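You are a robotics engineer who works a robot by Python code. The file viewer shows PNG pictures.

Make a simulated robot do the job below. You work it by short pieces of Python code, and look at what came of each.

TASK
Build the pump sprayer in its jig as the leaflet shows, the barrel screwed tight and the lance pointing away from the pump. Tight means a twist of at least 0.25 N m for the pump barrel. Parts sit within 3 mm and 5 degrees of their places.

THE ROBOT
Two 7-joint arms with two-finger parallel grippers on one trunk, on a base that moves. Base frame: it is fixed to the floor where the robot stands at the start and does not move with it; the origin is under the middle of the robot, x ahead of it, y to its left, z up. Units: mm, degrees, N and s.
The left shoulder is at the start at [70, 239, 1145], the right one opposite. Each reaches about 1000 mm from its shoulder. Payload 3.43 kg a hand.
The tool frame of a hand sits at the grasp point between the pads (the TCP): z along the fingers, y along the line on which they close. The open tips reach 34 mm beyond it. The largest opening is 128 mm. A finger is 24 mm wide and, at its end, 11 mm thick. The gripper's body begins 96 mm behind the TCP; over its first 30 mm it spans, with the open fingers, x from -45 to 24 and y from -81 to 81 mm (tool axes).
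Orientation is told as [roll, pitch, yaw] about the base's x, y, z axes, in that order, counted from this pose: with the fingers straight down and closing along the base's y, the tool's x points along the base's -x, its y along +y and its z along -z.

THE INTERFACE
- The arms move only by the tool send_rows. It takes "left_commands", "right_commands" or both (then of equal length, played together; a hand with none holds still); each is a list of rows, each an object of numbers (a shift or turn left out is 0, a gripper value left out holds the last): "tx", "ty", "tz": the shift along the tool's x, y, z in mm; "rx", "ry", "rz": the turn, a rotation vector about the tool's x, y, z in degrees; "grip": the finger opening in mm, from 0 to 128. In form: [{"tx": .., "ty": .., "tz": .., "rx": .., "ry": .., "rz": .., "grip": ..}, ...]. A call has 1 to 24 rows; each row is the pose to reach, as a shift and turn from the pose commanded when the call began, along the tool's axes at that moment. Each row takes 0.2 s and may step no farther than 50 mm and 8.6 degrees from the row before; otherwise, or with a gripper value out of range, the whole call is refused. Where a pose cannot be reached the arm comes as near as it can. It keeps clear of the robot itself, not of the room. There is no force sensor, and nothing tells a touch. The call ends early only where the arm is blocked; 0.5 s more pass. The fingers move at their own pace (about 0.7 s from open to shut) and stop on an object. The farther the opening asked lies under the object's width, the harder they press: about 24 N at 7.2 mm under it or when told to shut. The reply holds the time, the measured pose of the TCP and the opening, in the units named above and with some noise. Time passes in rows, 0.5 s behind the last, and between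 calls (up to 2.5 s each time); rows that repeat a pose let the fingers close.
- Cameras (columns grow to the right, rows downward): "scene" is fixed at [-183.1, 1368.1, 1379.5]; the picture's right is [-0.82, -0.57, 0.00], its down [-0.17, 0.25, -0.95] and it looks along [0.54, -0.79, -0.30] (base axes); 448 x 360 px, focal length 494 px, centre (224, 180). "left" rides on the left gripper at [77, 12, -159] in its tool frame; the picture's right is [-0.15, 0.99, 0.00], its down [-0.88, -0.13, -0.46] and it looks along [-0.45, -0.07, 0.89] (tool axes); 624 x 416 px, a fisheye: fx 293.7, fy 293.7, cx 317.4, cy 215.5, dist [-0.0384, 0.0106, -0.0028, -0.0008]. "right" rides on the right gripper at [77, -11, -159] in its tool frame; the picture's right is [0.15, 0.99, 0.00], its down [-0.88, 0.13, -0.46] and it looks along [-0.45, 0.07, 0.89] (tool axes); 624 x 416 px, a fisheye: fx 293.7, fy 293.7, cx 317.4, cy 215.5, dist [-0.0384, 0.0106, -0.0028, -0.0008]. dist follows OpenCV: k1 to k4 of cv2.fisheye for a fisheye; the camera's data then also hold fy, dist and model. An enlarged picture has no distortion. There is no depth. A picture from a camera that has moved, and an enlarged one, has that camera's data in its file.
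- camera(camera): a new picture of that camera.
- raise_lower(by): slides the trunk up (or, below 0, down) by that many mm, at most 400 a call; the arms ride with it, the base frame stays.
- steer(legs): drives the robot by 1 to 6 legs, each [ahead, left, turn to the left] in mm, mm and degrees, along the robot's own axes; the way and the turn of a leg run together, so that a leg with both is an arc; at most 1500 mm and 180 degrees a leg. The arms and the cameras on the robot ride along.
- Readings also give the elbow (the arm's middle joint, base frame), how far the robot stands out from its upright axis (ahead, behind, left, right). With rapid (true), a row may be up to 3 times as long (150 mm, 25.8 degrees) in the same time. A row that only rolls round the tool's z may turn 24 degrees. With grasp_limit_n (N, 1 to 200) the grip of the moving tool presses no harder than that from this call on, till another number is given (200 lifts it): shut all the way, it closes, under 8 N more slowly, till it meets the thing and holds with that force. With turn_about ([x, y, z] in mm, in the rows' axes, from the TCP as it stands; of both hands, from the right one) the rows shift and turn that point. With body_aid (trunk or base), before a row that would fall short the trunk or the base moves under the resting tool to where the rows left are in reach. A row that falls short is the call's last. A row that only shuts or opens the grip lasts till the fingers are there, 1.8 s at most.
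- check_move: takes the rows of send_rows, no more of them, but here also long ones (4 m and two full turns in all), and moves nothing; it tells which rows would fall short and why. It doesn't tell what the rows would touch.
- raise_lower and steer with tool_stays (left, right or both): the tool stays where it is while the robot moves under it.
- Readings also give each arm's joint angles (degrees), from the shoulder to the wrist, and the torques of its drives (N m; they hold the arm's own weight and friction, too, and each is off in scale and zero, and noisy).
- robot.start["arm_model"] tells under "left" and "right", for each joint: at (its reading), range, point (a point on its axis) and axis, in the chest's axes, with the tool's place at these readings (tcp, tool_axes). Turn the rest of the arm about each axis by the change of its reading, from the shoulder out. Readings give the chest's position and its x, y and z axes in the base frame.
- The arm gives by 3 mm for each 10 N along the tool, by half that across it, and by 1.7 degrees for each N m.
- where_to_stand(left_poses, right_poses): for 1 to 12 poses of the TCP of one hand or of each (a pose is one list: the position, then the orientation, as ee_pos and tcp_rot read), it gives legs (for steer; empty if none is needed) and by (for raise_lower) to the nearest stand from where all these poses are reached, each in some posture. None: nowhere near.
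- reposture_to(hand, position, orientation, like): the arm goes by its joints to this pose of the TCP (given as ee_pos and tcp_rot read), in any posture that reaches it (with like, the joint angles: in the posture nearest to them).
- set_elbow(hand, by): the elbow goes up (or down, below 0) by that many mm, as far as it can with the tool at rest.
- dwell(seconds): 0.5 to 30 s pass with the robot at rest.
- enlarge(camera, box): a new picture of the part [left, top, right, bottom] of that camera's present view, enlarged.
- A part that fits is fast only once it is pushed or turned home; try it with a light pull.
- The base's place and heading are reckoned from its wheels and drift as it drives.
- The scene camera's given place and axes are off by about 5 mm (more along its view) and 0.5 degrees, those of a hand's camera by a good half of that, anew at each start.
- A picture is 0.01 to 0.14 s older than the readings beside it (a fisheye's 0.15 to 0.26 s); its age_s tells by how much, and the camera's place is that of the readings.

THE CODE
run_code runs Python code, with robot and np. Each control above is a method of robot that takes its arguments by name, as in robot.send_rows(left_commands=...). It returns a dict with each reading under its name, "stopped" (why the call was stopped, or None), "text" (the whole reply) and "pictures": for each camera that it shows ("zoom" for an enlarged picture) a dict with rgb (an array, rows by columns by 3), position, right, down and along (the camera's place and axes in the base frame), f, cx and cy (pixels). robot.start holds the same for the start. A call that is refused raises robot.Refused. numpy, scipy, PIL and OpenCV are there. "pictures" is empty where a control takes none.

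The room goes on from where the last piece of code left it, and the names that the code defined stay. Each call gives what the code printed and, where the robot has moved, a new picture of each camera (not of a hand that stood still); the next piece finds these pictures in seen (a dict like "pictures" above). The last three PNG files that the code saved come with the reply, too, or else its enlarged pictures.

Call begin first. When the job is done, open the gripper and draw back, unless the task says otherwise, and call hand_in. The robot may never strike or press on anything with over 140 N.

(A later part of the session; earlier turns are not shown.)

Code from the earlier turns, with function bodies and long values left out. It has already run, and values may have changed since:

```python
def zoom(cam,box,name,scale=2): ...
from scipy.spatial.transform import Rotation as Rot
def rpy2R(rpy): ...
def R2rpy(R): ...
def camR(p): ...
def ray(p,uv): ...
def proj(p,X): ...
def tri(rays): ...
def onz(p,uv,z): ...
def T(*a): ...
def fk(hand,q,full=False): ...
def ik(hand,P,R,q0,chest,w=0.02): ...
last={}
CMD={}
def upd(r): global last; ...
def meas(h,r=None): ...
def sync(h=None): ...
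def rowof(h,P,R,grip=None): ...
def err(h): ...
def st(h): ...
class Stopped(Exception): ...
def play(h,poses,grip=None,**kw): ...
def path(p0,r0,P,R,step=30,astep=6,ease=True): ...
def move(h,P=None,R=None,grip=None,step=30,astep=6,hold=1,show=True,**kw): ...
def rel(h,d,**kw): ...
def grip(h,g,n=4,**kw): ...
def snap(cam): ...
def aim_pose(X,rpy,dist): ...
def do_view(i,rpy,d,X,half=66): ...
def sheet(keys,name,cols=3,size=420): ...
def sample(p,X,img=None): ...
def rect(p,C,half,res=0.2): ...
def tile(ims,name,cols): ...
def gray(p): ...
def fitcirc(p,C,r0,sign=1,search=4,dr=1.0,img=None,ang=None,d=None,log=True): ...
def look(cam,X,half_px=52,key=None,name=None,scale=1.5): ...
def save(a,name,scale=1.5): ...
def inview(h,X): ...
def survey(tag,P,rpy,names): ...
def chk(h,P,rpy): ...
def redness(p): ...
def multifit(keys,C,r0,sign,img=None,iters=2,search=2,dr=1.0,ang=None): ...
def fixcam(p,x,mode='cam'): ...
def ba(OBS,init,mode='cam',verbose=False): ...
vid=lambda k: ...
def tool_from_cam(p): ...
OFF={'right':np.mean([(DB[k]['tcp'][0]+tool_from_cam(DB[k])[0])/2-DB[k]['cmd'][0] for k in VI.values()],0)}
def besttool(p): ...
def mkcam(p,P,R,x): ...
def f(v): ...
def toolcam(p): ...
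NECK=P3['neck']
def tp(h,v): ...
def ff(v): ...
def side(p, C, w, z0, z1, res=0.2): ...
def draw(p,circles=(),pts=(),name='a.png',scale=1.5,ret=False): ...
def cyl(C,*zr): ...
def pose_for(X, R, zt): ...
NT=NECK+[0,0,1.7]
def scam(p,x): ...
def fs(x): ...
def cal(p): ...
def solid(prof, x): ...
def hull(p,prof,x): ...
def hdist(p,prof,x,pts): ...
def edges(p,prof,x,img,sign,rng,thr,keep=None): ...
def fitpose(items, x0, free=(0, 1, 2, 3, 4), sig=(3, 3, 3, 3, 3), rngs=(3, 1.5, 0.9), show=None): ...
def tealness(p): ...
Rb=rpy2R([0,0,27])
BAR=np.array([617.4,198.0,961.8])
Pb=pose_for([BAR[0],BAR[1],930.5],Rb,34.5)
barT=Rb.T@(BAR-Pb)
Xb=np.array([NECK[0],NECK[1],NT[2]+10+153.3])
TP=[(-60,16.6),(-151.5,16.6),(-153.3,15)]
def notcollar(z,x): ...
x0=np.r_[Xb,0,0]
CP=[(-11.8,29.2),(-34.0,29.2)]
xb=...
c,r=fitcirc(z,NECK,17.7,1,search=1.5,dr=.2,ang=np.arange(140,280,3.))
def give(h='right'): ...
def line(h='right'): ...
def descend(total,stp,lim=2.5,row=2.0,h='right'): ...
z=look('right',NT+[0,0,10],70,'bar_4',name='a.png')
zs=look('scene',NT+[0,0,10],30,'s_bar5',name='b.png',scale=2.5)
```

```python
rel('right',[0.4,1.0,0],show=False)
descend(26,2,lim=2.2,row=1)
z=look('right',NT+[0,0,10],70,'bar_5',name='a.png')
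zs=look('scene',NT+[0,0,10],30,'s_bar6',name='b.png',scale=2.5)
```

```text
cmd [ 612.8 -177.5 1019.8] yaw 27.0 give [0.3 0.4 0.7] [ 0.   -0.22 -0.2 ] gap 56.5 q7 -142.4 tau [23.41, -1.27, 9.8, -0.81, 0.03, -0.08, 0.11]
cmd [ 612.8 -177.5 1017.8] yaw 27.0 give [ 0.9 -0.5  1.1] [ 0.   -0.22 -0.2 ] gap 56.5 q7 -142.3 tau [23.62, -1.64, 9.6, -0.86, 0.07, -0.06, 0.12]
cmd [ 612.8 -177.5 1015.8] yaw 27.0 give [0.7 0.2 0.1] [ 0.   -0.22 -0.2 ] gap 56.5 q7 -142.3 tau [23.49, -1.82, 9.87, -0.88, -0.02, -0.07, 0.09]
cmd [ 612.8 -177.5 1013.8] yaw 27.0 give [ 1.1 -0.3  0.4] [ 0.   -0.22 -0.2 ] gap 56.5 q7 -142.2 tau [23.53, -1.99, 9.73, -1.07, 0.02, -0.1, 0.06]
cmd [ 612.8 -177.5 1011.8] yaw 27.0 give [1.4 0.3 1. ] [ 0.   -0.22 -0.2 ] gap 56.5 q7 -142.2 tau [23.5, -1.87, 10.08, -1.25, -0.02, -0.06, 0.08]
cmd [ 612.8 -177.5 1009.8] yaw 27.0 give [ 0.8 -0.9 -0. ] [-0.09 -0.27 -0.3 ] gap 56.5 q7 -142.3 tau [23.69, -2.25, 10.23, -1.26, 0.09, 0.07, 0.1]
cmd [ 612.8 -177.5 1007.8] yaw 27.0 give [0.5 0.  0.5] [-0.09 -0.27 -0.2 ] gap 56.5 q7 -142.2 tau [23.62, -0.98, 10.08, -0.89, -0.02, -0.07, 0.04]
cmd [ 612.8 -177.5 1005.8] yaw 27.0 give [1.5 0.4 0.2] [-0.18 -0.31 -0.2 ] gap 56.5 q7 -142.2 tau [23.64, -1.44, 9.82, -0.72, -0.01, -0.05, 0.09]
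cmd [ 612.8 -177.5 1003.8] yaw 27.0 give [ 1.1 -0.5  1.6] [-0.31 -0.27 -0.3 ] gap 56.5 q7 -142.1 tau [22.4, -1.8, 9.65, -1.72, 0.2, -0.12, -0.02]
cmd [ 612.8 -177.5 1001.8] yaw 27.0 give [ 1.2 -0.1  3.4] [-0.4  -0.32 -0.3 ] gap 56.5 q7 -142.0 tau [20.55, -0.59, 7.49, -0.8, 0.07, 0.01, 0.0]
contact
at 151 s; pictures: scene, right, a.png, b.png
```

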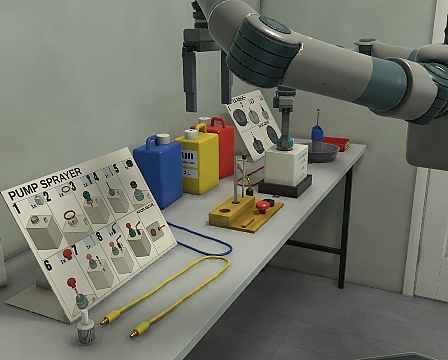

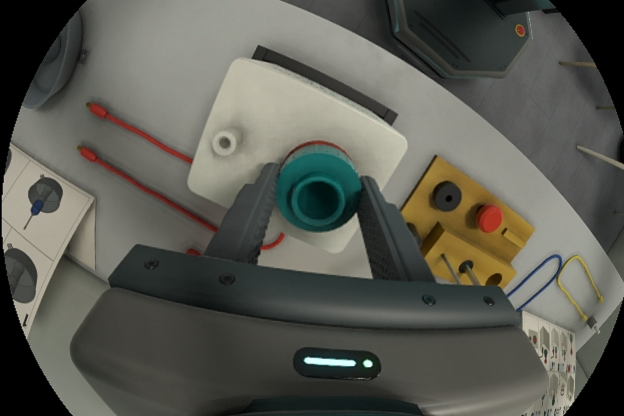

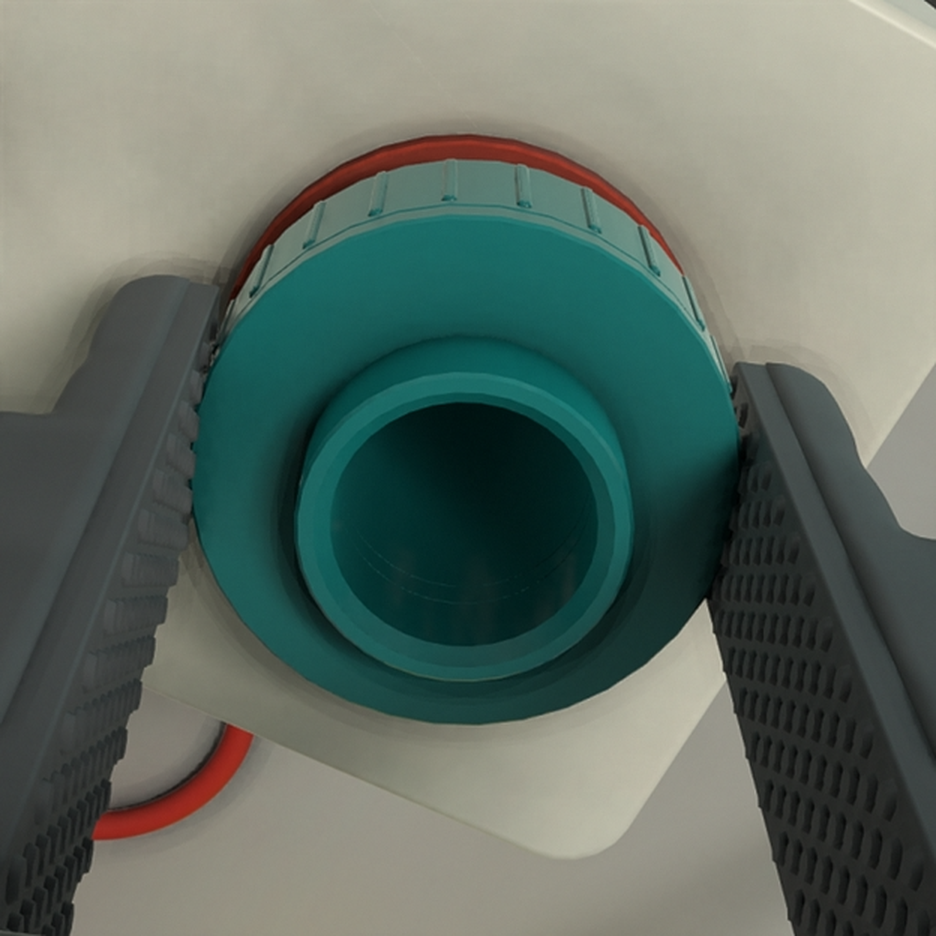

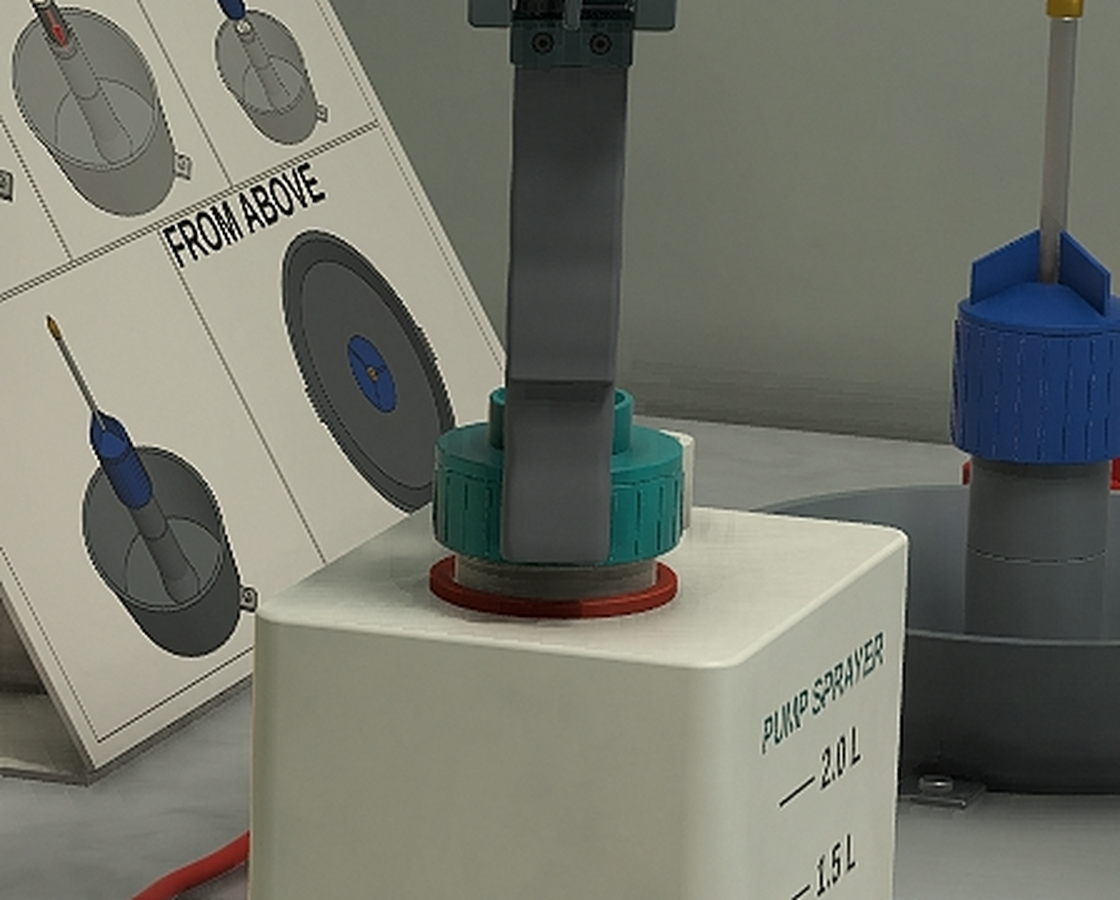

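```python
def turn(deg,dz=0,astep=8,h='right',hold=1,about=None,**kw):
    p0,r0=CMD[h]; n=int(np.ceil(abs(deg)/astep)); poses=[]
    c=p0 if about is None else np.array(about,float)
    for k in np.arange(1,n+1)/n:
        Q=Rot.from_euler('z',-deg*k,degrees=True).as_matrix()
        poses.append((c+Q@(p0-c)+[0,0,dz*k],Q@r0))
    return play(h,poses+[poses[-1]]*hold,**kw)
rel('right',[-0.3,-0.3,0.3],show=False); line()
for i in range(6):
    turn(20,-0.2,astep=7); dp,dr=line()
    if dr[2]>0.9: break
z=look('right',NT+[0,0,10],70,'bar_6',name='a.png')
zs=look('scene',NT+[0,0,10],30,'s_bar7',name='b.png',scale=2.5)
```

```text
cmd [ 612.5 -177.8 1002.1] yaw 27.0 give [1.4 0.1 3.1] [-0.4  -0.32 -0.3 ] gap 56.5 q7 -142.0 tau [20.6, -0.63, 7.5, -1.09, 0.19, 0.04, 0.01]
cmd [ 612.5 -177.8 1001.9] yaw 7.0 give [1.5 0.1 3.2] [-0.57 -0.27 -0.  ] gap 56.5 q7 -122.6 tau [21.19, -1.39, 8.02, -1.24, 0.35, 0.05, 0.09]
cmd [ 612.5 -177.8 1001.7] yaw -13.0 give [1.4 0.1 3.2] [-0.46 -0.2   0.1 ] gap 56.5 q7 -102.6 tau [20.24, -1.88, 7.36, -1.17, 0.3, 0.02, 0.13]
cmd [ 612.5 -177.8 1001.5] yaw -33.0 give [ 0.7 -0.2  3.3] [-0.25 -0.2  -0.1 ] gap 56.5 q7 -82.6 tau [20.47, -1.52, 7.04, -1.03, 0.25, -0.04, 0.1]
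cmd [ 612.5 -177.8 1001.3] yaw -53.0 give [ 0.7 -0.2  3.3] [-0.28  0.04 -0.  ] gap 56.5 q7 -62.8 tau [20.35, -0.9, 7.63, -1.24, 0.27, -0.09, 0.12]
cmd [ 612.5 -177.8 1001.1] yaw -73.0 give [ 0.8 -0.3  3.3] [-0.28  0.23 -0.  ] gap 56.5 q7 -43.2 tau [21.31, -1.63, 6.81, -1.54, -0.32, -0.08, 0.1]
cmd [ 612.5 -177.8 1000.9] yaw -93.0 give [ 0.7 -0.3  3.4] [-0.19  0.11  0.1 ] gap 56.5 q7 -23.2 tau [20.44, -1.55, 7.33, -0.61, 0.17, -0.14, 0.11]
at 158 s; pictures: scene, right, a.png, b.png
```

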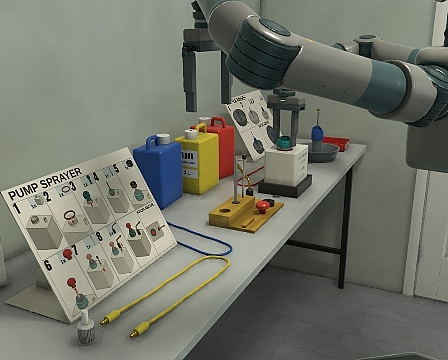

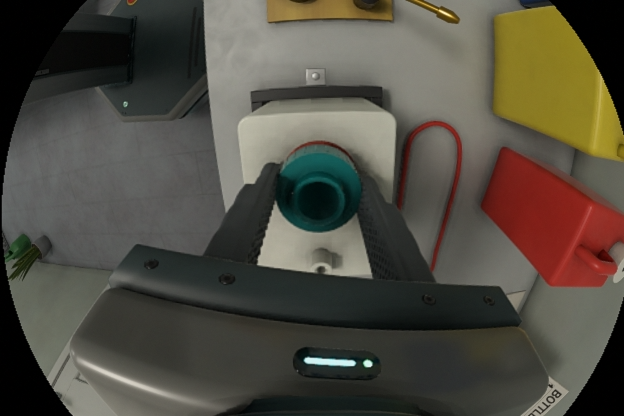

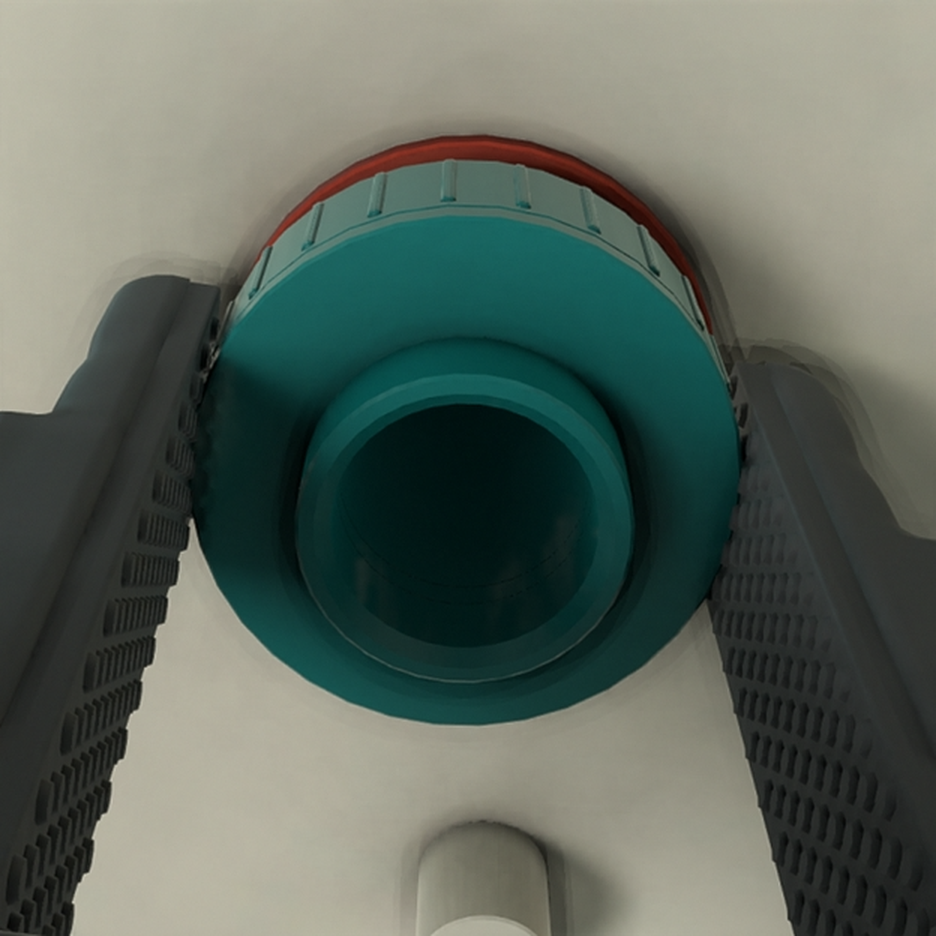

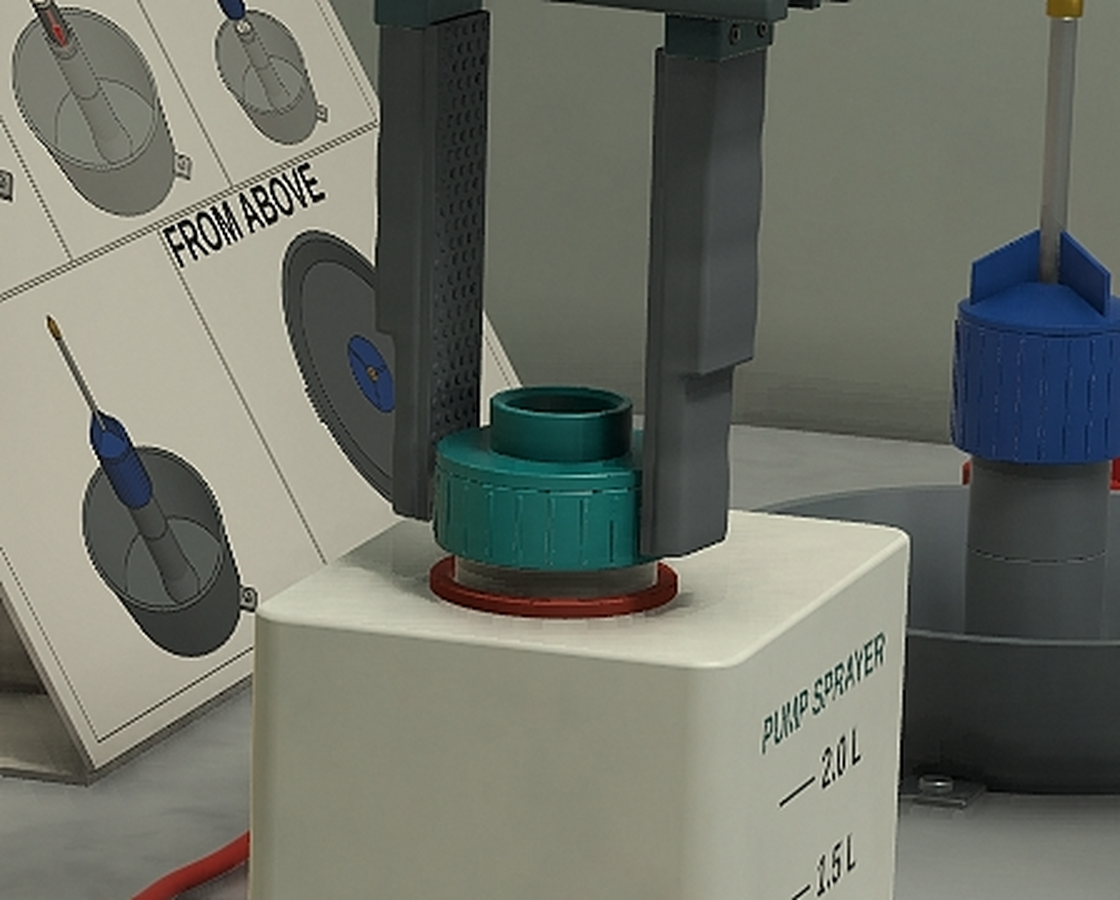

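```python
for i in range(6):
    turn(30,-0.15,astep=8); dp,dr=line()
    if dr[2]>0.7 or last['right_joint torques'][6]>0.3: break
zs=look('scene',NT+[0,0,10],30,'s_bar8',name='b.png',scale=2.5)
```

```text
cmd [ 612.5 -177.8 1000.7] yaw -123.0 give [ 0.1 -0.8  3.3] [0.16 0.25 0.3 ] gap 56.5 q7 6.2 tau [20.39, -2.78, 7.89, -1.6, -0.09, -0.37, 0.14]
cmd [ 612.5 -177.8 1000.6] yaw -153.0 give [ 0.  -0.7  3.3] [ 0.13  0.18 -0.1 ] gap 56.5 q7 36.7 tau [21.72, -2.68, 7.81, -0.61, 0.19, 0.01, 0.05]
cmd [ 612.5 -177.8 1000.4] yaw 177.0 give [-0.1 -0.9  3.1] [ 0.2  -0.01 -0.2 ] gap 56.5 q7 66.6 tau [20.95, -3.21, 6.81, -0.93, -0.03, -0.14, 0.11]
cmd [ 612.5 -177.8 1000.3] yaw 147.0 give [ 0.2 -0.9  3.1] [ 0.25 -0.16 -0.1 ] gap 56.5 q7 96.5 tau [21.82, -1.56, 7.48, -1.83, -0.03, 0.15, 0.11]
cmd [ 612.5 -177.8 1000.1] yaw 117.0 give [ 0.2 -0.8  3. ] [ 0.23 -0.22  0.2 ] gap 56.5 q7 126.3 tau [21.44, -2.99, 7.42, -1.22, 0.36, 0.0, 0.08]
cmd [ 612.5 -177.8 1000. ] yaw 87.0 give [ 0.1 -0.8  2.9] [-0.01 -0.2  -0.1 ] gap 56.5 q7 156.5 tau [21.77, -3.03, 7.27, -1.21, 0.44, 0.07, 0.11]
at 166 s; pictures: scene, right, b.png
```

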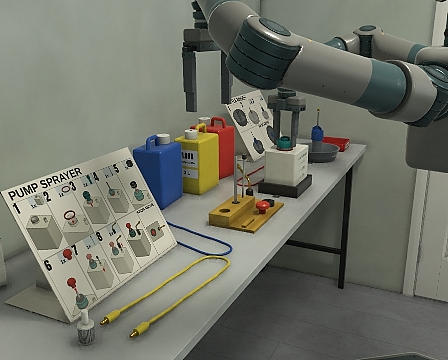

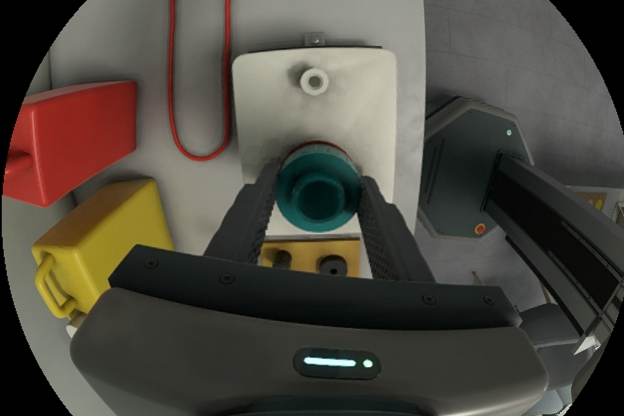

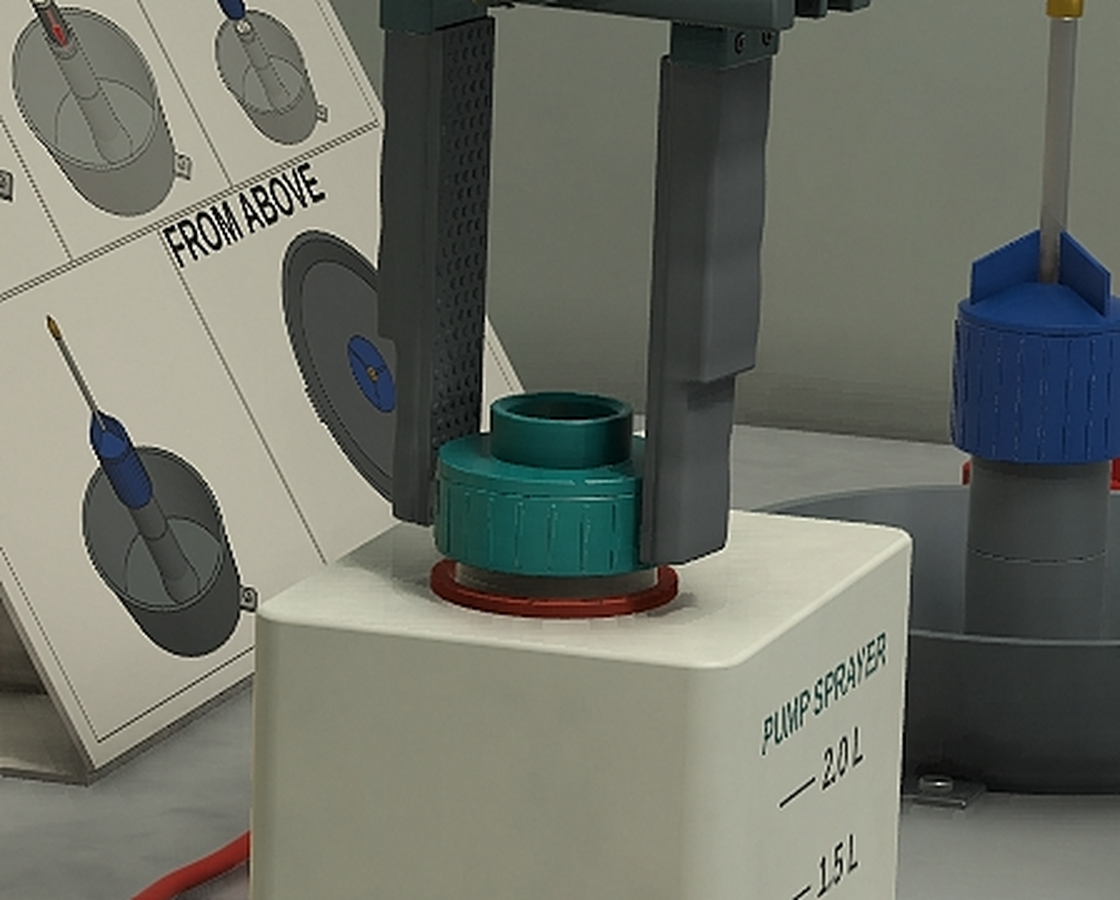

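```python
def regrip(back=300,up=2.6,press=1.6):
    rel('right',[0,0,up],show=False)
    play('right',[CMD['right']]*3,72)
    turn(-back,0,astep=15)
    play('right',[CMD['right']]*6,0)
    line()
    rel('right',[0,0,-press],show=False); line()
def screw(n,deg=30,lim=0.3):
    for i in range(n):
        turn(deg,-3.0*deg/360,astep=7.5); dp,dr=line()
        if dr[2]>0.7 or last['right_joint torques'][6]>lim: print('torque rises'); return True
    return False
regrip()
screw(10)
zs=look('scene',NT+[0,0,10],30,'s_bar9',name='b.png',scale=2.5)
```

```text
cmd [ 612.5 -177.8 1002.6] yaw 27.0 give [ 1.1 -0.4  1.4] [-0.13  0.04 -0.3 ] gap 56.2 q7 -142.4 tau [24.58, -1.04, 9.86, -1.07, 0.19, 0.1, 0.05]
cmd [ 612.5 -177.8 1001. ] yaw 27.0 give [ 1.1 -0.4  3. ] [-0.13  0.04 -0.3 ] gap 56.2 q7 -142.5 tau [22.05, -2.56, 9.1, -1.55, 0.12, -0.08, 0.01]
cmd [ 612.5 -177.8 1000.7] yaw -3.0 give [ 1.2 -0.6  3. ] [0.01 0.2  0.1 ] gap 56.2 q7 -112.9 tau [22.74, -2.25, 8.77, -1.72, 0.0, -0.23, 0.11]
cmd [ 612.5 -177.8 1000.5] yaw -33.0 give [ 0.8 -0.4  1.5] [ 0.05  0.08 -0.1 ] gap 56.2 q7 -82.8 tau [22.0, -1.69, 8.02, -0.99, 0.37, 0.06, 0.08]
cmd [ 612.5 -177.8 1000.2] yaw -63.0 give [ 0.8 -0.4  1.5] [ 0.   0.  -0.1] gap 56.2 q7 -52.8 tau [21.74, -2.6, 8.65, -1.53, -0.02, -0.36, 0.12]
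cmd [ 612.5 -177.8 1000. ] yaw -93.0 give [ 0.8 -0.2  1.5] [ 0.1  -0.01  0.1 ] gap 56.2 q7 -22.9 tau [22.74, -2.19, 9.39, -1.51, 0.0, -0.26, 0.13]
cmd [ 612.5 -177.8  999.7] yaw -123.0 give [1.5 0.5 3.2] [ 0.  0. -0.] gap 56.2 q7 6.8 tau [22.77, -2.04, 9.02, -2.62, -0.34, 0.08, 0.07]
cmd [ 612.5 -177.8  999.5] yaw -153.0 give [1.4 0.7 3.2] [ 0.04  0.13 -0.3 ] gap 56.2 q7 37.1 tau [22.96, -2.49, 8.53, -1.81, -0.2, -0.31, 0.08]
cmd [ 612.5 -177.8  999.2] yaw 177.0 give [1.5 0.9 3.2] [-0.09  0.11 -0.1 ] gap 56.2 q7 66.8 tau [23.62, -2.46, 8.93, -1.89, -0.23, -0.19, 0.08]
cmd [ 612.5 -177.8  999. ] yaw 147.0 give [-0.5  0.2  2.5] [0.  0.  0.1] gap 56.2 q7 96.5 tau [22.58, -1.35, 8.26, -1.94, -0.09, 0.43, 0.13]
cmd [ 612.5 -177.8  998.7] yaw 117.0 give [-0.9  0.   2.5] [ 0.04  0.13 -0.3 ] gap 56.2 q7 126.7 tau [22.97, -2.64, 8.6, -2.22, -0.03, -0.07, 0.12]
cmd [ 612.5 -177.8  998.5] yaw 87.0 give [-0.3  0.2  2.5] [-0.09  0.1   0.2 ] gap 56.2 q7 156.1 tau [23.56, -2.74, 8.1, -2.37, -0.04, -0.11, 0.09]
at 188 s; pictures: scene, b.png
```

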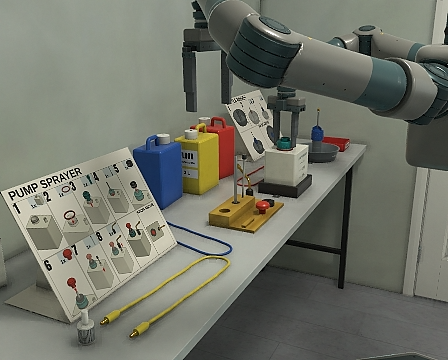

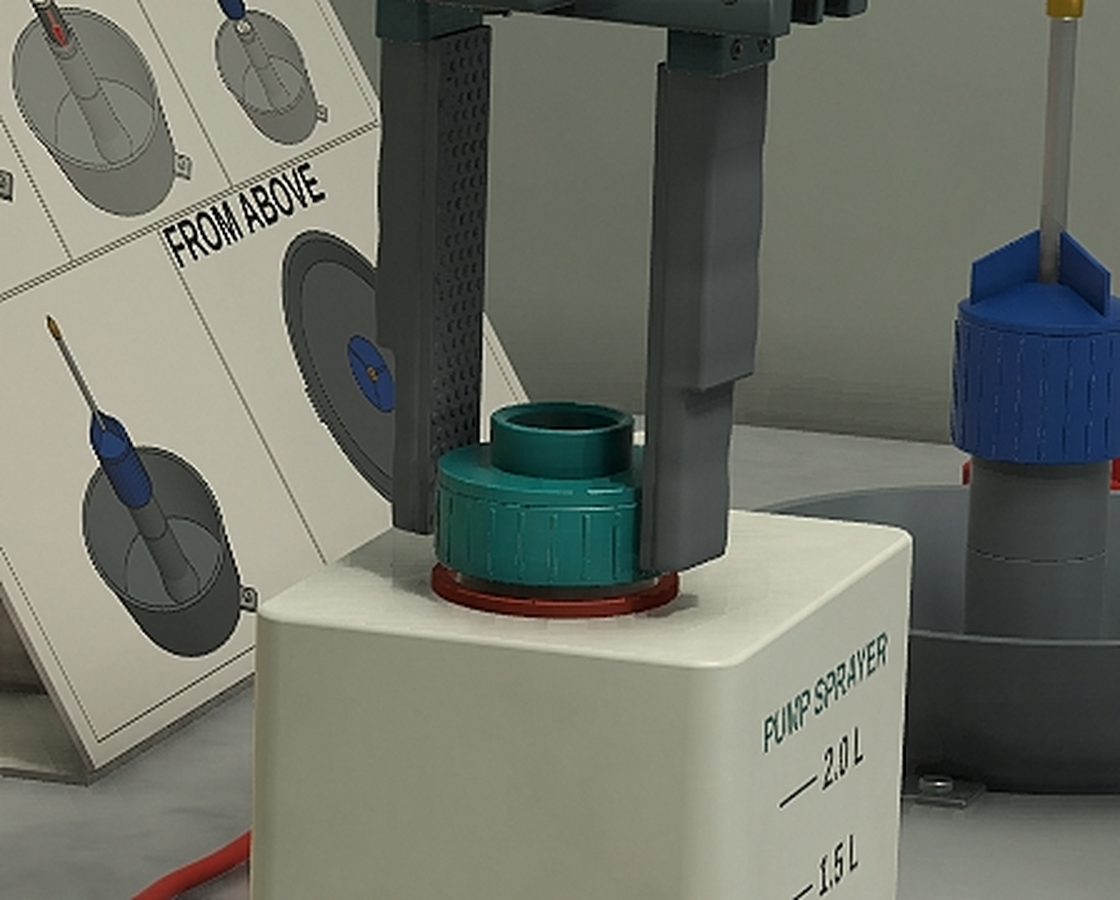

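```python
regrip(up=1.6,press=1.2)
hit=screw(30,10,0.24)
zs=look('scene',NT+[0,0,10],30,'s_bar10',name='b.png',scale=2.5)
```

```text
cmd [ 612.5 -177.8 1000.1] yaw 27.0 give [-0.5 -1.1  2.8] [ 0.14 -0.27 -0.  ] gap 56.4 q7 -142.5 tau [21.94, -1.42, 8.46, -0.56, 0.45, 0.36, 0.08]
cmd [ 612.5 -177.8  998.9] yaw 27.0 give [-0.5 -1.1  4. ] [ 0.14 -0.27 -0.  ] gap 56.4 q7 -142.5 tau [21.03, -0.11, 7.76, -1.27, 0.16, 0.44, -0.01]
cmd [ 612.5 -177.8  998.8] yaw 17.0 give [-0.1 -1.2  3.9] [ 0.09 -0.29  0.1 ] gap 56.4 q7 -132.7 tau [20.87, -1.48, 7.49, -1.79, -0.12, 0.09, 0.12]
cmd [ 612.5 -177.8  998.7] yaw 7.0 give [-0.1 -1.2  3.9] [ 0.05 -0.4   0.1 ] gap 56.4 q7 -122.7 tau [20.84, -1.0, 7.5, -1.65, -0.05, 0.4, 0.06]
cmd [ 612.5 -177.8  998.6] yaw -3.0 give [-0.1 -1.2  3.9] [-0.01 -0.2   0.1 ] gap 56.4 q7 -112.6 tau [20.73, -2.26, 7.83, -1.28, 0.02, 0.02, 0.09]
cmd [ 612.5 -177.8  998.6] yaw -13.0 give [-0.2 -1.2  4. ] [-0.07 -0.29 -0.1 ] gap 56.4 q7 -102.4 tau [20.81, -0.82, 7.29, -0.55, 0.33, 0.32, 0.11]
cmd [ 612.5 -177.8  998.5] yaw -23.0 give [-0.2 -1.3  4. ] [-0.21 -0.24  0.1 ] gap 56.4 q7 -92.5 tau [21.22, -1.62, 7.56, -0.57, 0.41, 0.22, 0.1]
cmd [ 612.5 -177.8  998.4] yaw -33.0 give [-0.1  0.7  2.3] [-0.16 -0.25 -0.  ] gap 56.4 q7 -82.5 tau [20.95, -1.64, 7.62, -0.47, 0.35, 0.26, 0.11]
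cmd [ 612.5 -177.8  998.3] yaw -43.0 give [0.  0.8 2.2] [-0.14 -0.15  0.2 ] gap 56.4 q7 -72.6 tau [21.24, -2.29, 8.3, -1.34, -0.01, -0.18, 0.11]
cmd [ 612.5 -177.8  998.2] yaw -53.0 give [0.  0.8 2.2] [-0.3 -0.1 -0.1] gap 56.4 q7 -62.5 tau [21.06, -2.25, 8.57, -1.23, 0.08, -0.09, 0.16]
cmd [ 612.5 -177.8  998.1] yaw -63.0 give [0.  0.8 2.2] [-0.13 -0.18 -0.2 ] gap 56.4 q7 -52.6 tau [21.16, -1.98, 7.8, -1.54, 0.03, -0.09, 0.12]
cmd [ 612.5 -177.8  998.1] yaw -73.0 give [0.  0.8 2.2] [-0.26 -0.18 -0.2 ] gap 56.4 q7 -42.5 tau [21.37, -2.32, 7.74, -1.67, -0.02, -0.04, 0.11]
cmd [ 612.5 -177.8  998. ] yaw -83.0 give [-0.1  0.7  2.3] [-0.3  -0.04 -0.2 ] gap 56.4 q7 -32.5 tau [21.14, -1.02, 7.31, -0.87, 0.35, 0.27, 0.13]
cmd [ 612.5 -177.8  997.9] yaw -93.0 give [-0.1  0.7  2.3] [-0.39  0.12 -0.  ] gap 56.4 q7 -22.8 tau [21.19, -1.49, 7.86, -1.1, 0.0, -0.08, 0.09]
cmd [ 612.5 -177.8  997.8] yaw -103.0 give [ 0.9 -0.8  2.4] [-0.29  0.07 -0.  ] gap 56.4 q7 -12.9 tau [21.69, -2.08, 7.95, -1.11, 0.07, -0.19, 0.15]
cmd [ 612.5 -177.8  997.7] yaw -113.0 give [ 0.9 -0.8  2.4] [-0.18  0.08 -0.  ] gap 56.4 q7 -3.0 tau [21.09, -1.59, 7.83, -1.05, 0.1, -0.26, 0.11]
cmd [ 612.5 -177.8  997.6] yaw -123.0 give [ 1.  -0.8  2.4] [0.  0.  0.2] gap 56.4 q7 6.9 tau [21.2, -2.14, 7.55, -1.34, 0.0, -0.22, 0.07]
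cmd [ 612.5 -177.8  997.6] yaw -133.0 give [ 1.  -0.8  2.4] [-0.15  0.14 -0.1 ] gap 56.4 q7 17.1 tau [21.48, -2.51, 7.78, -1.5, 0.11, -0.16, 0.11]
cmd [ 612.5 -177.8  997.5] yaw -143.0 give [ 1.  -0.8  2.5] [ 0.02  0.14 -0.1 ] gap 56.4 q7 27.1 tau [22.11, -2.28, 7.49, -1.25, 0.0, -0.26, 0.14]
cmd [ 612.5 -177.8  997.4] yaw -153.0 give [ 1.  -0.8  2.5] [-0.09  0.18 -0.  ] gap 56.4 q7 36.8 tau [21.59, -2.24, 8.14, -1.8, -0.02, -0.15, 0.1]
cmd [ 612.5 -177.8  997.3] yaw -163.0 give [ 1.  -0.7  2.4] [0.  0.  0.1] gap 56.4 q7 46.8 tau [21.71, -2.18, 7.99, -1.74, -0.07, -0.14, 0.11]
cmd [ 612.5 -177.8  997.2] yaw -173.0 give [-0.8 -0.8  4. ] [-0.12  0.19 -0.2 ] gap 56.4 q7 56.9 tau [22.15, -2.42, 7.96, -1.7, -0.07, -0.18, 0.06]
cmd [ 612.5 -177.8  997.1] yaw 177.0 give [-0.7 -0.8  4. ] [ 0.01  0.2  -0.2 ] gap 56.4 q7 66.9 tau [22.19, -2.53, 8.01, -1.91, -0.09, -0.24, 0.11]
cmd [ 612.5 -177.8  997.1] yaw 167.0 give [-0.6 -0.9  4.1] [ 0.04  0.19 -0.  ] gap 56.4 q7 76.8 tau [21.97, -0.95, 7.18, -2.27, -0.18, 0.31, 0.08]
cmd [ 612.5 -177.8  997. ] yaw 157.0 give [-0.6 -0.9  4.1] [ 0.04  0.09 -0.2 ] gap 56.4 q7 86.9 tau [21.88, -2.06, 7.45, -1.17, 0.18, 0.31, 0.14]
cmd [ 612.5 -177.8  996.9] yaw 147.0 give [-0.7 -0.9  4.1] [0.05 0.08 0.2 ] gap 56.4 q7 96.4 tau [21.34, -2.2, 7.36, -1.21, 0.3, 0.25, 0.08]
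cmd [ 612.5 -177.8  996.8] yaw 137.0 give [-0.7 -0.9  4. ] [ 0.  0. -0.] gap 56.4 q7 106.5 tau [21.37, -2.2, 7.46, -1.34, 0.33, 0.27, 0.18]
cmd [ 612.5 -177.8  996.7] yaw 127.0 give [-0.7 -0.8  4. ] [0.08 0.06 0.2 ] gap 56.4 q7 116.3 tau [21.79, -3.28, 7.8, -2.1, -0.01, -0.22, 0.11]
cmd [ 612.5 -177.8  996.6] yaw 117.0 give [-1.1 -0.7  1.9] [0.09 0.05 0.1 ] gap 56.4 q7 126.4 tau [21.38, -2.2, 7.66, -1.23, 0.39, 0.05, 0.11]
cmd [ 612.5 -177.8  996.6] yaw 107.0 give [-1.  -0.7  2. ] [0.07 0.12 0.1 ] gap 56.4 q7 136.3 tau [21.45, -1.41, 7.37, -1.85, -0.08, 0.32, 0.09]
cmd [ 612.5 -177.8  996.5] yaw 97.0 give [-1.  -0.8  2. ] [0.19 0.12 0.1 ] gap 56.4 q7 146.2 tau [21.93, -1.31, 7.03, -1.72, -0.18, 0.34, 0.1]
cmd [ 612.5 -177.8  996.4] yaw 87.0 give [-1.1 -0.8  2. ] [ 0.19 -0.11  0.1 ] gap 56.4 q7 156.2 tau [21.47, -2.16, 6.83, -1.34, 0.26, 0.28, 0.12]
at 225 s; pictures: scene, b.png
```

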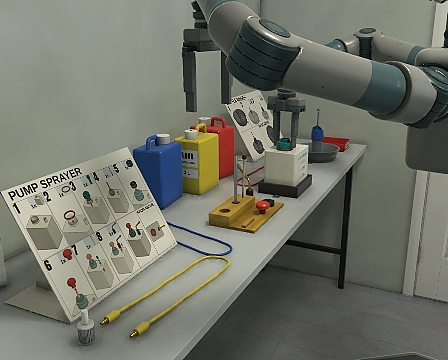

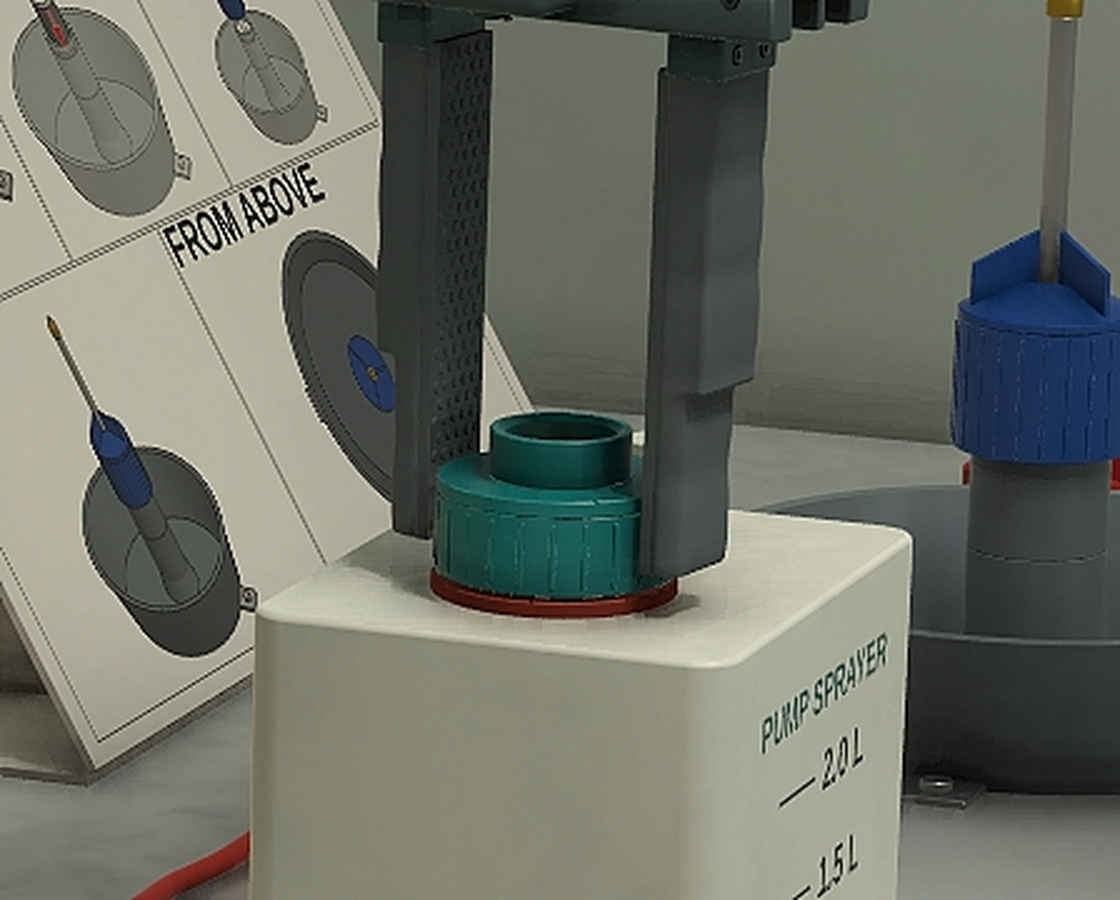

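```python
rel('right',[0,0,2.0],show=False)
play('right',[CMD['right']]*3,72)
rel('right',[0,0,-1.5],show=False)
turn(-300,0,astep=15)
play('right',[CMD['right']]*6,0); line()
rel('right',[0,0,-0.8],show=False); line()
hit=screw(44,5,0.24)
zs=look('scene',NT+[0,0,10],30,'s_bar11',name='b.png',scale=2.5)
```

```text
cmd [ 612.5 -177.8  996.9] yaw 27.0 give [ 0.1 -0.2  0.6] [ 0.09  0.05 -0.1 ] gap 56.6 q7 -142.3 tau [23.64, -1.18, 9.6, -0.88, 0.25, 0.25, 0.07]
cmd [ 612.5 -177.8  996.1] yaw 27.0 give [ 0.1 -0.2  1.4] [ 0.   0.  -0.2] gap 56.6 q7 -142.3 tau [22.31, -1.94, 9.35, -1.11, 0.08, -0.19, 0.05]
cmd [ 612.5 -177.8  996.1] yaw 22.0 give [ 0.2 -0.1  1.3] [0.  0.  0.2] gap 56.6 q7 -137.8 tau [22.22, -2.11, 9.2, -1.58, 0.05, -0.16, 0.11]
cmd [ 612.5 -177.8  996. ] yaw 17.0 give [-0.3 -0.3  2.1] [-0.03  0.1  -0.  ] gap 56.6 q7 -132.6 tau [22.38, -1.67, 9.22, -1.33, -0.01, -0.21, 0.08]
cmd [ 612.5 -177.8  996. ] yaw 12.0 give [-0.4 -0.3  2.2] [ 0.  0. -0.] gap 56.6 q7 -127.6 tau [22.6, -1.66, 8.64, -0.85, 0.43, 0.19, 0.1]
cmd [ 612.5 -177.8  995.9] yaw 7.0 give [-0.3 -0.2  2.1] [0.  0.  0.1] gap 56.6 q7 -122.7 tau [22.5, -1.75, 9.05, -1.29, 0.1, -0.02, 0.08]
cmd [ 612.5 -177.8  995.9] yaw 2.0 give [-0.3 -0.4  2.2] [-0.   0.1  0.2] gap 56.6 q7 -117.8 tau [22.18, -0.04, 8.59, -1.78, -0.04, 0.3, 0.12]
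cmd [ 612.5 -177.8  995.8] yaw -3.0 give [-0.3 -0.5  2.1] [ 0.1  -0.01 -0.  ] gap 56.6 q7 -112.6 tau [22.6, -0.81, 8.76, -0.49, 0.24, 0.18, 0.09]
cmd [ 612.5 -177.8  995.8] yaw -8.0 give [-0.2 -0.5  2.1] [-0.09  0.11  0.  ] gap 56.6 q7 -107.8 tau [22.69, -1.38, 8.88, -1.92, -0.29, 0.17, 0.11]
cmd [ 612.5 -177.8  995.8] yaw -13.0 give [-0.3 -0.7  2.2] [0.02 0.1  0.1 ] gap 56.6 q7 -102.8 tau [23.19, -0.58, 8.23, -2.24, -0.19, 0.39, 0.11]
cmd [ 612.5 -177.8  995.7] yaw -18.0 give [-0.1 -0.5  2.2] [0.03 0.1  0.1 ] gap 56.6 q7 -97.9 tau [22.84, -0.23, 8.66, -2.11, -0.44, 0.18, 0.1]
cmd [ 612.5 -177.8  995.7] yaw -23.0 give [-0.3 -0.6  2.2] [-0.05  0.13  0.  ] gap 56.6 q7 -92.7 tau [22.56, 0.18, 8.43, -1.86, 0.02, 0.42, 0.09]
cmd [ 612.5 -177.8  995.6] yaw -28.0 give [-0.5 -0.7  2.1] [ 0.14  0.04 -0.1 ] gap 56.6 q7 -87.7 tau [22.11, -1.47, 9.05, -1.61, 0.1, -0.01, 0.03]
cmd [ 612.5 -177.8  995.6] yaw -33.0 give [-0.4 -0.6  2.2] [0.05 0.08 0.2 ] gap 56.6 q7 -82.8 tau [22.67, -2.49, 9.24, -1.43, -0.01, -0.15, 0.08]
cmd [ 612.5 -177.8  995.6] yaw -38.0 give [-0.2 -0.3  2.1] [-0.02  0.14  0.2 ] gap 56.6 q7 -77.8 tau [22.28, -1.52, 9.36, -0.8, -0.03, -0.21, 0.08]
cmd [ 612.5 -177.8  995.5] yaw -43.0 give [-0.2 -0.4  2.1] [ 0.07  0.07 -0.  ] gap 56.6 q7 -72.7 tau [22.45, -1.18, 8.88, -0.96, 0.41, 0.29, 0.06]
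cmd [ 612.5 -177.8  995.5] yaw -48.0 give [-0.4 -0.4  2.2] [0.01 0.14 0.2 ] gap 56.6 q7 -67.6 tau [22.1, -0.9, 8.56, -0.06, 0.41, 0.34, 0.11]
cmd [ 612.5 -177.8  995.4] yaw -53.0 give [-0.1 -0.5  2.2] [0.16 0.12 0.2 ] gap 56.6 q7 -63.2 tau [24.54, -1.39, 9.15, -2.67, -0.27, 0.16, 0.11]
cmd [ 612.5 -177.8  995.4] yaw -58.0 give [1.  0.1 1.8] [ 0.   0.  -0.1] gap 56.6 q7 -57.9 tau [23.91, -1.9, 10.1, -1.74, 0.06, 0.05, 0.12]
cmd [ 612.5 -177.8  995.3] yaw -63.0 give [1.  0.1 1.7] [ 0.13 -0.04 -0.  ] gap 56.6 q7 -52.8 tau [24.41, -1.27, 9.78, -1.1, 0.3, 0.22, 0.11]
cmd [ 612.5 -177.8  995.3] yaw -68.0 give [1.1 0.2 1.7] [ 0.09  0.04 -0.  ] gap 56.6 q7 -47.9 tau [22.58, -1.91, 9.57, -1.67, 0.2, -0.09, 0.14]
cmd [ 612.5 -177.8  995.3] yaw -73.0 give [1.1 0.1 1.7] [ 0.  0. -0.] gap 56.6 q7 -42.9 tau [22.98, -1.82, 9.29, -1.73, -0.05, -0.05, 0.05]
cmd [ 612.5 -177.8  995.2] yaw -78.0 give [1.4 0.1 1.8] [0.08 0.12 0.2 ] gap 56.6 q7 -38.3 tau [23.2, -1.45, 8.89, -2.7, -0.36, 0.11, 0.11]
cmd [ 612.5 -177.8  995.2] yaw -83.0 give [ 2.2 -0.5  2.6] [0.07 0.21 0.2 ] gap 56.6 q7 -33.5 tau [23.22, -1.25, 8.59, -2.52, -0.44, 0.11, 0.07]
cmd [ 612.5 -177.8  995.1] yaw -88.0 give [ 1.9 -0.5  2.4] [ 0.1  0.  -0.1] gap 56.6 q7 -28.0 tau [22.77, -0.91, 8.99, -2.38, -0.37, 0.26, 0.11]
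cmd [ 612.5 -177.8  995.1] yaw -93.0 give [ 1.7 -0.7  2.5] [ 0.11  0.09 -0.1 ] gap 56.6 q7 -23.1 tau [23.14, 0.01, 8.64, -1.67, -0.41, 0.34, 0.13]
cmd [ 612.5 -177.8  995.1] yaw -98.0 give [ 1.8 -0.5  2.4] [ 0.1  -0.01 -0.  ] gap 56.6 q7 -18.0 tau [23.45, -0.95, 8.98, -1.73, -0.23, -0.01, 0.06]
cmd [ 612.5 -177.8  995. ] yaw -103.0 give [0.7 1.3 1.8] [ 0.1  -0.02  0.1 ] gap 56.6 q7 -13.1 tau [23.28, 0.09, 8.26, -1.44, -0.25, 0.46, 0.07]
cmd [ 612.5 -177.8  995. ] yaw -108.0 give [0.9 1.3 1.9] [0.22 0.03 0.2 ] gap 56.6 q7 -8.2 tau [23.14, -0.93, 8.61, -2.59, -0.45, 0.33, 0.11]
cmd [ 612.5 -177.8  994.9] yaw -113.0 give [0.7 1.1 1.9] [0.22 0.01 0.3 ] gap 56.6 q7 -3.2 tau [23.05, 0.04, 8.44, -1.9, -0.36, 0.38, 0.1]
cmd [ 612.5 -177.8  994.9] yaw -118.0 give [1.1 1.3 2. ] [ 0.14  0.04 -0.1 ] gap 56.6 q7 2.0 tau [23.73, -1.21, 9.76, -2.24, -0.26, 0.32, 0.12]
cmd [ 612.5 -177.8  994.8] yaw -123.0 give [0.7 1.3 1.8] [ 0.03 -0.14 -0.  ] gap 56.6 q7 7.1 tau [23.45, -0.95, 9.03, -1.2, 0.05, 0.08, 0.1]
cmd [ 612.5 -177.8  994.8] yaw -128.0 give [1.  1.4 1.8] [ 0.22 -0.04  0.1 ] gap 56.6 q7 11.9 tau [22.69, -0.78, 8.77, -2.47, -0.45, 0.26, 0.1]
cmd [ 612.5 -177.8  994.8] yaw -133.0 give [0.8 1.3 1.9] [ 0.07 -0.07  0.2 ] gap 56.6 q7 16.9 tau [22.96, -1.17, 8.27, -0.86, 0.07, 0.25, 0.12]
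cmd [ 612.5 -177.8  994.7] yaw -138.0 give [0.7 1.2 1.8] [ 0.07 -0.07  0.2 ] gap 56.6 q7 21.7 tau [23.06, -0.9, 7.68, -1.6, 0.07, 0.52, 0.19]
cmd [ 612.5 -177.8  994.7] yaw -143.0 give [0.7 1.4 1.9] [ 0.06 -0.08  0.3 ] gap 56.6 q7 26.6 tau [22.41, -1.59, 8.92, -1.77, 0.06, -0.09, 0.2]
cmd [ 612.5 -177.8  994.6] yaw -148.0 give [0.7 1.5 1.9] [ 0.11 -0.17  0.4 ] gap 56.6 q7 31.7 tau [22.42, -1.3, 8.28, -0.93, 0.53, 0.18, 0.29]
torque rises
at 260 s; pictures: scene, right, b.png
```

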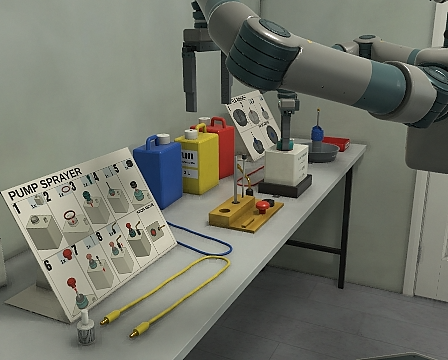

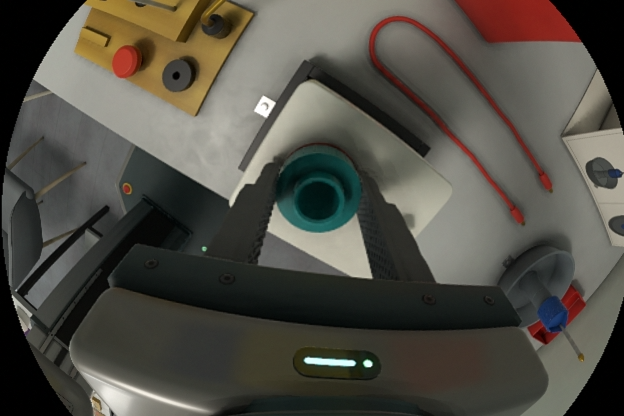

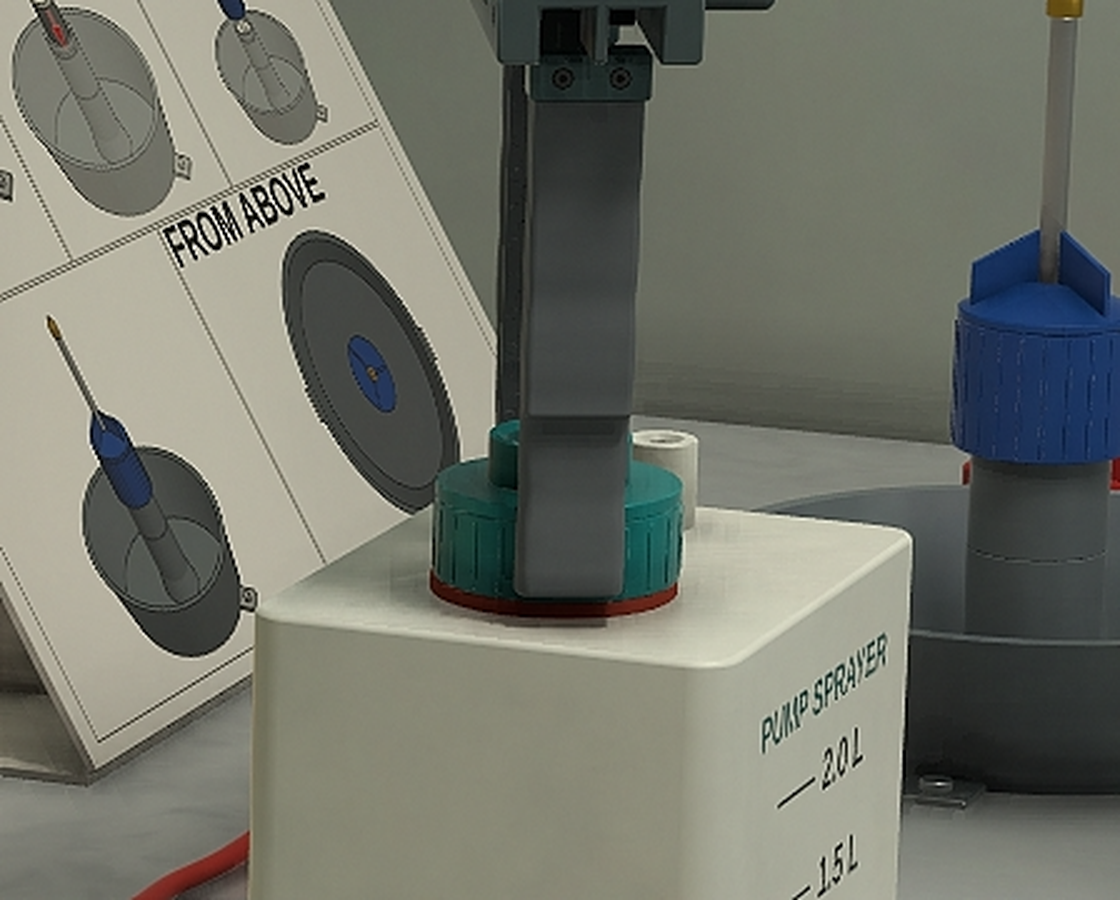

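```python
def tau7(n=4):
    v=[upd(robot.dwell(seconds=0.5))['right_joint torques'][6] for _ in range(n)]
    return float(np.mean(v))
for i in range(12):
    turn(3,0,astep=1.5); t=tau7(3); dp,dr=give()
    print('yaw %.1f'%R2rpy(CMD['right'][1])[2],'tau7 %.2f'%t,'lag',dr,dp)
    if t>0.52 or dr[2]>1.1: break
z=look('right',NT+[0,0,10],70,'bar_7',name='a.png')
zs=look('scene',NT+[0,0,10],30,'s_bar12',name='b.png',scale=2.5)
```

```text
yaw -151.0 tau7 0.24 lag [-0.04 -0.14  0.2 ] [0.6  1.52 1.91]
yaw -154.0 tau7 0.28 lag [ 0.04 -0.09 -0.2 ] [0.6  1.42 1.91]
yaw -157.0 tau7 0.30 lag [0.  0.  0.1] [0.5  1.32 1.81]
yaw -160.0 tau7 0.38 lag [ 0.07 -0.19  0.3 ] [ 0.9  -0.38  3.61]
yaw -163.0 tau7 0.44 lag [0.  0.  0.4] [ 1.3  -0.18  3.41]
yaw -166.0 tau7 0.53 lag [ 0.02 -0.1   0.6 ] [ 1.2  -0.28  3.41]
at 275 s; pictures: scene, right, a.png, b.png
```

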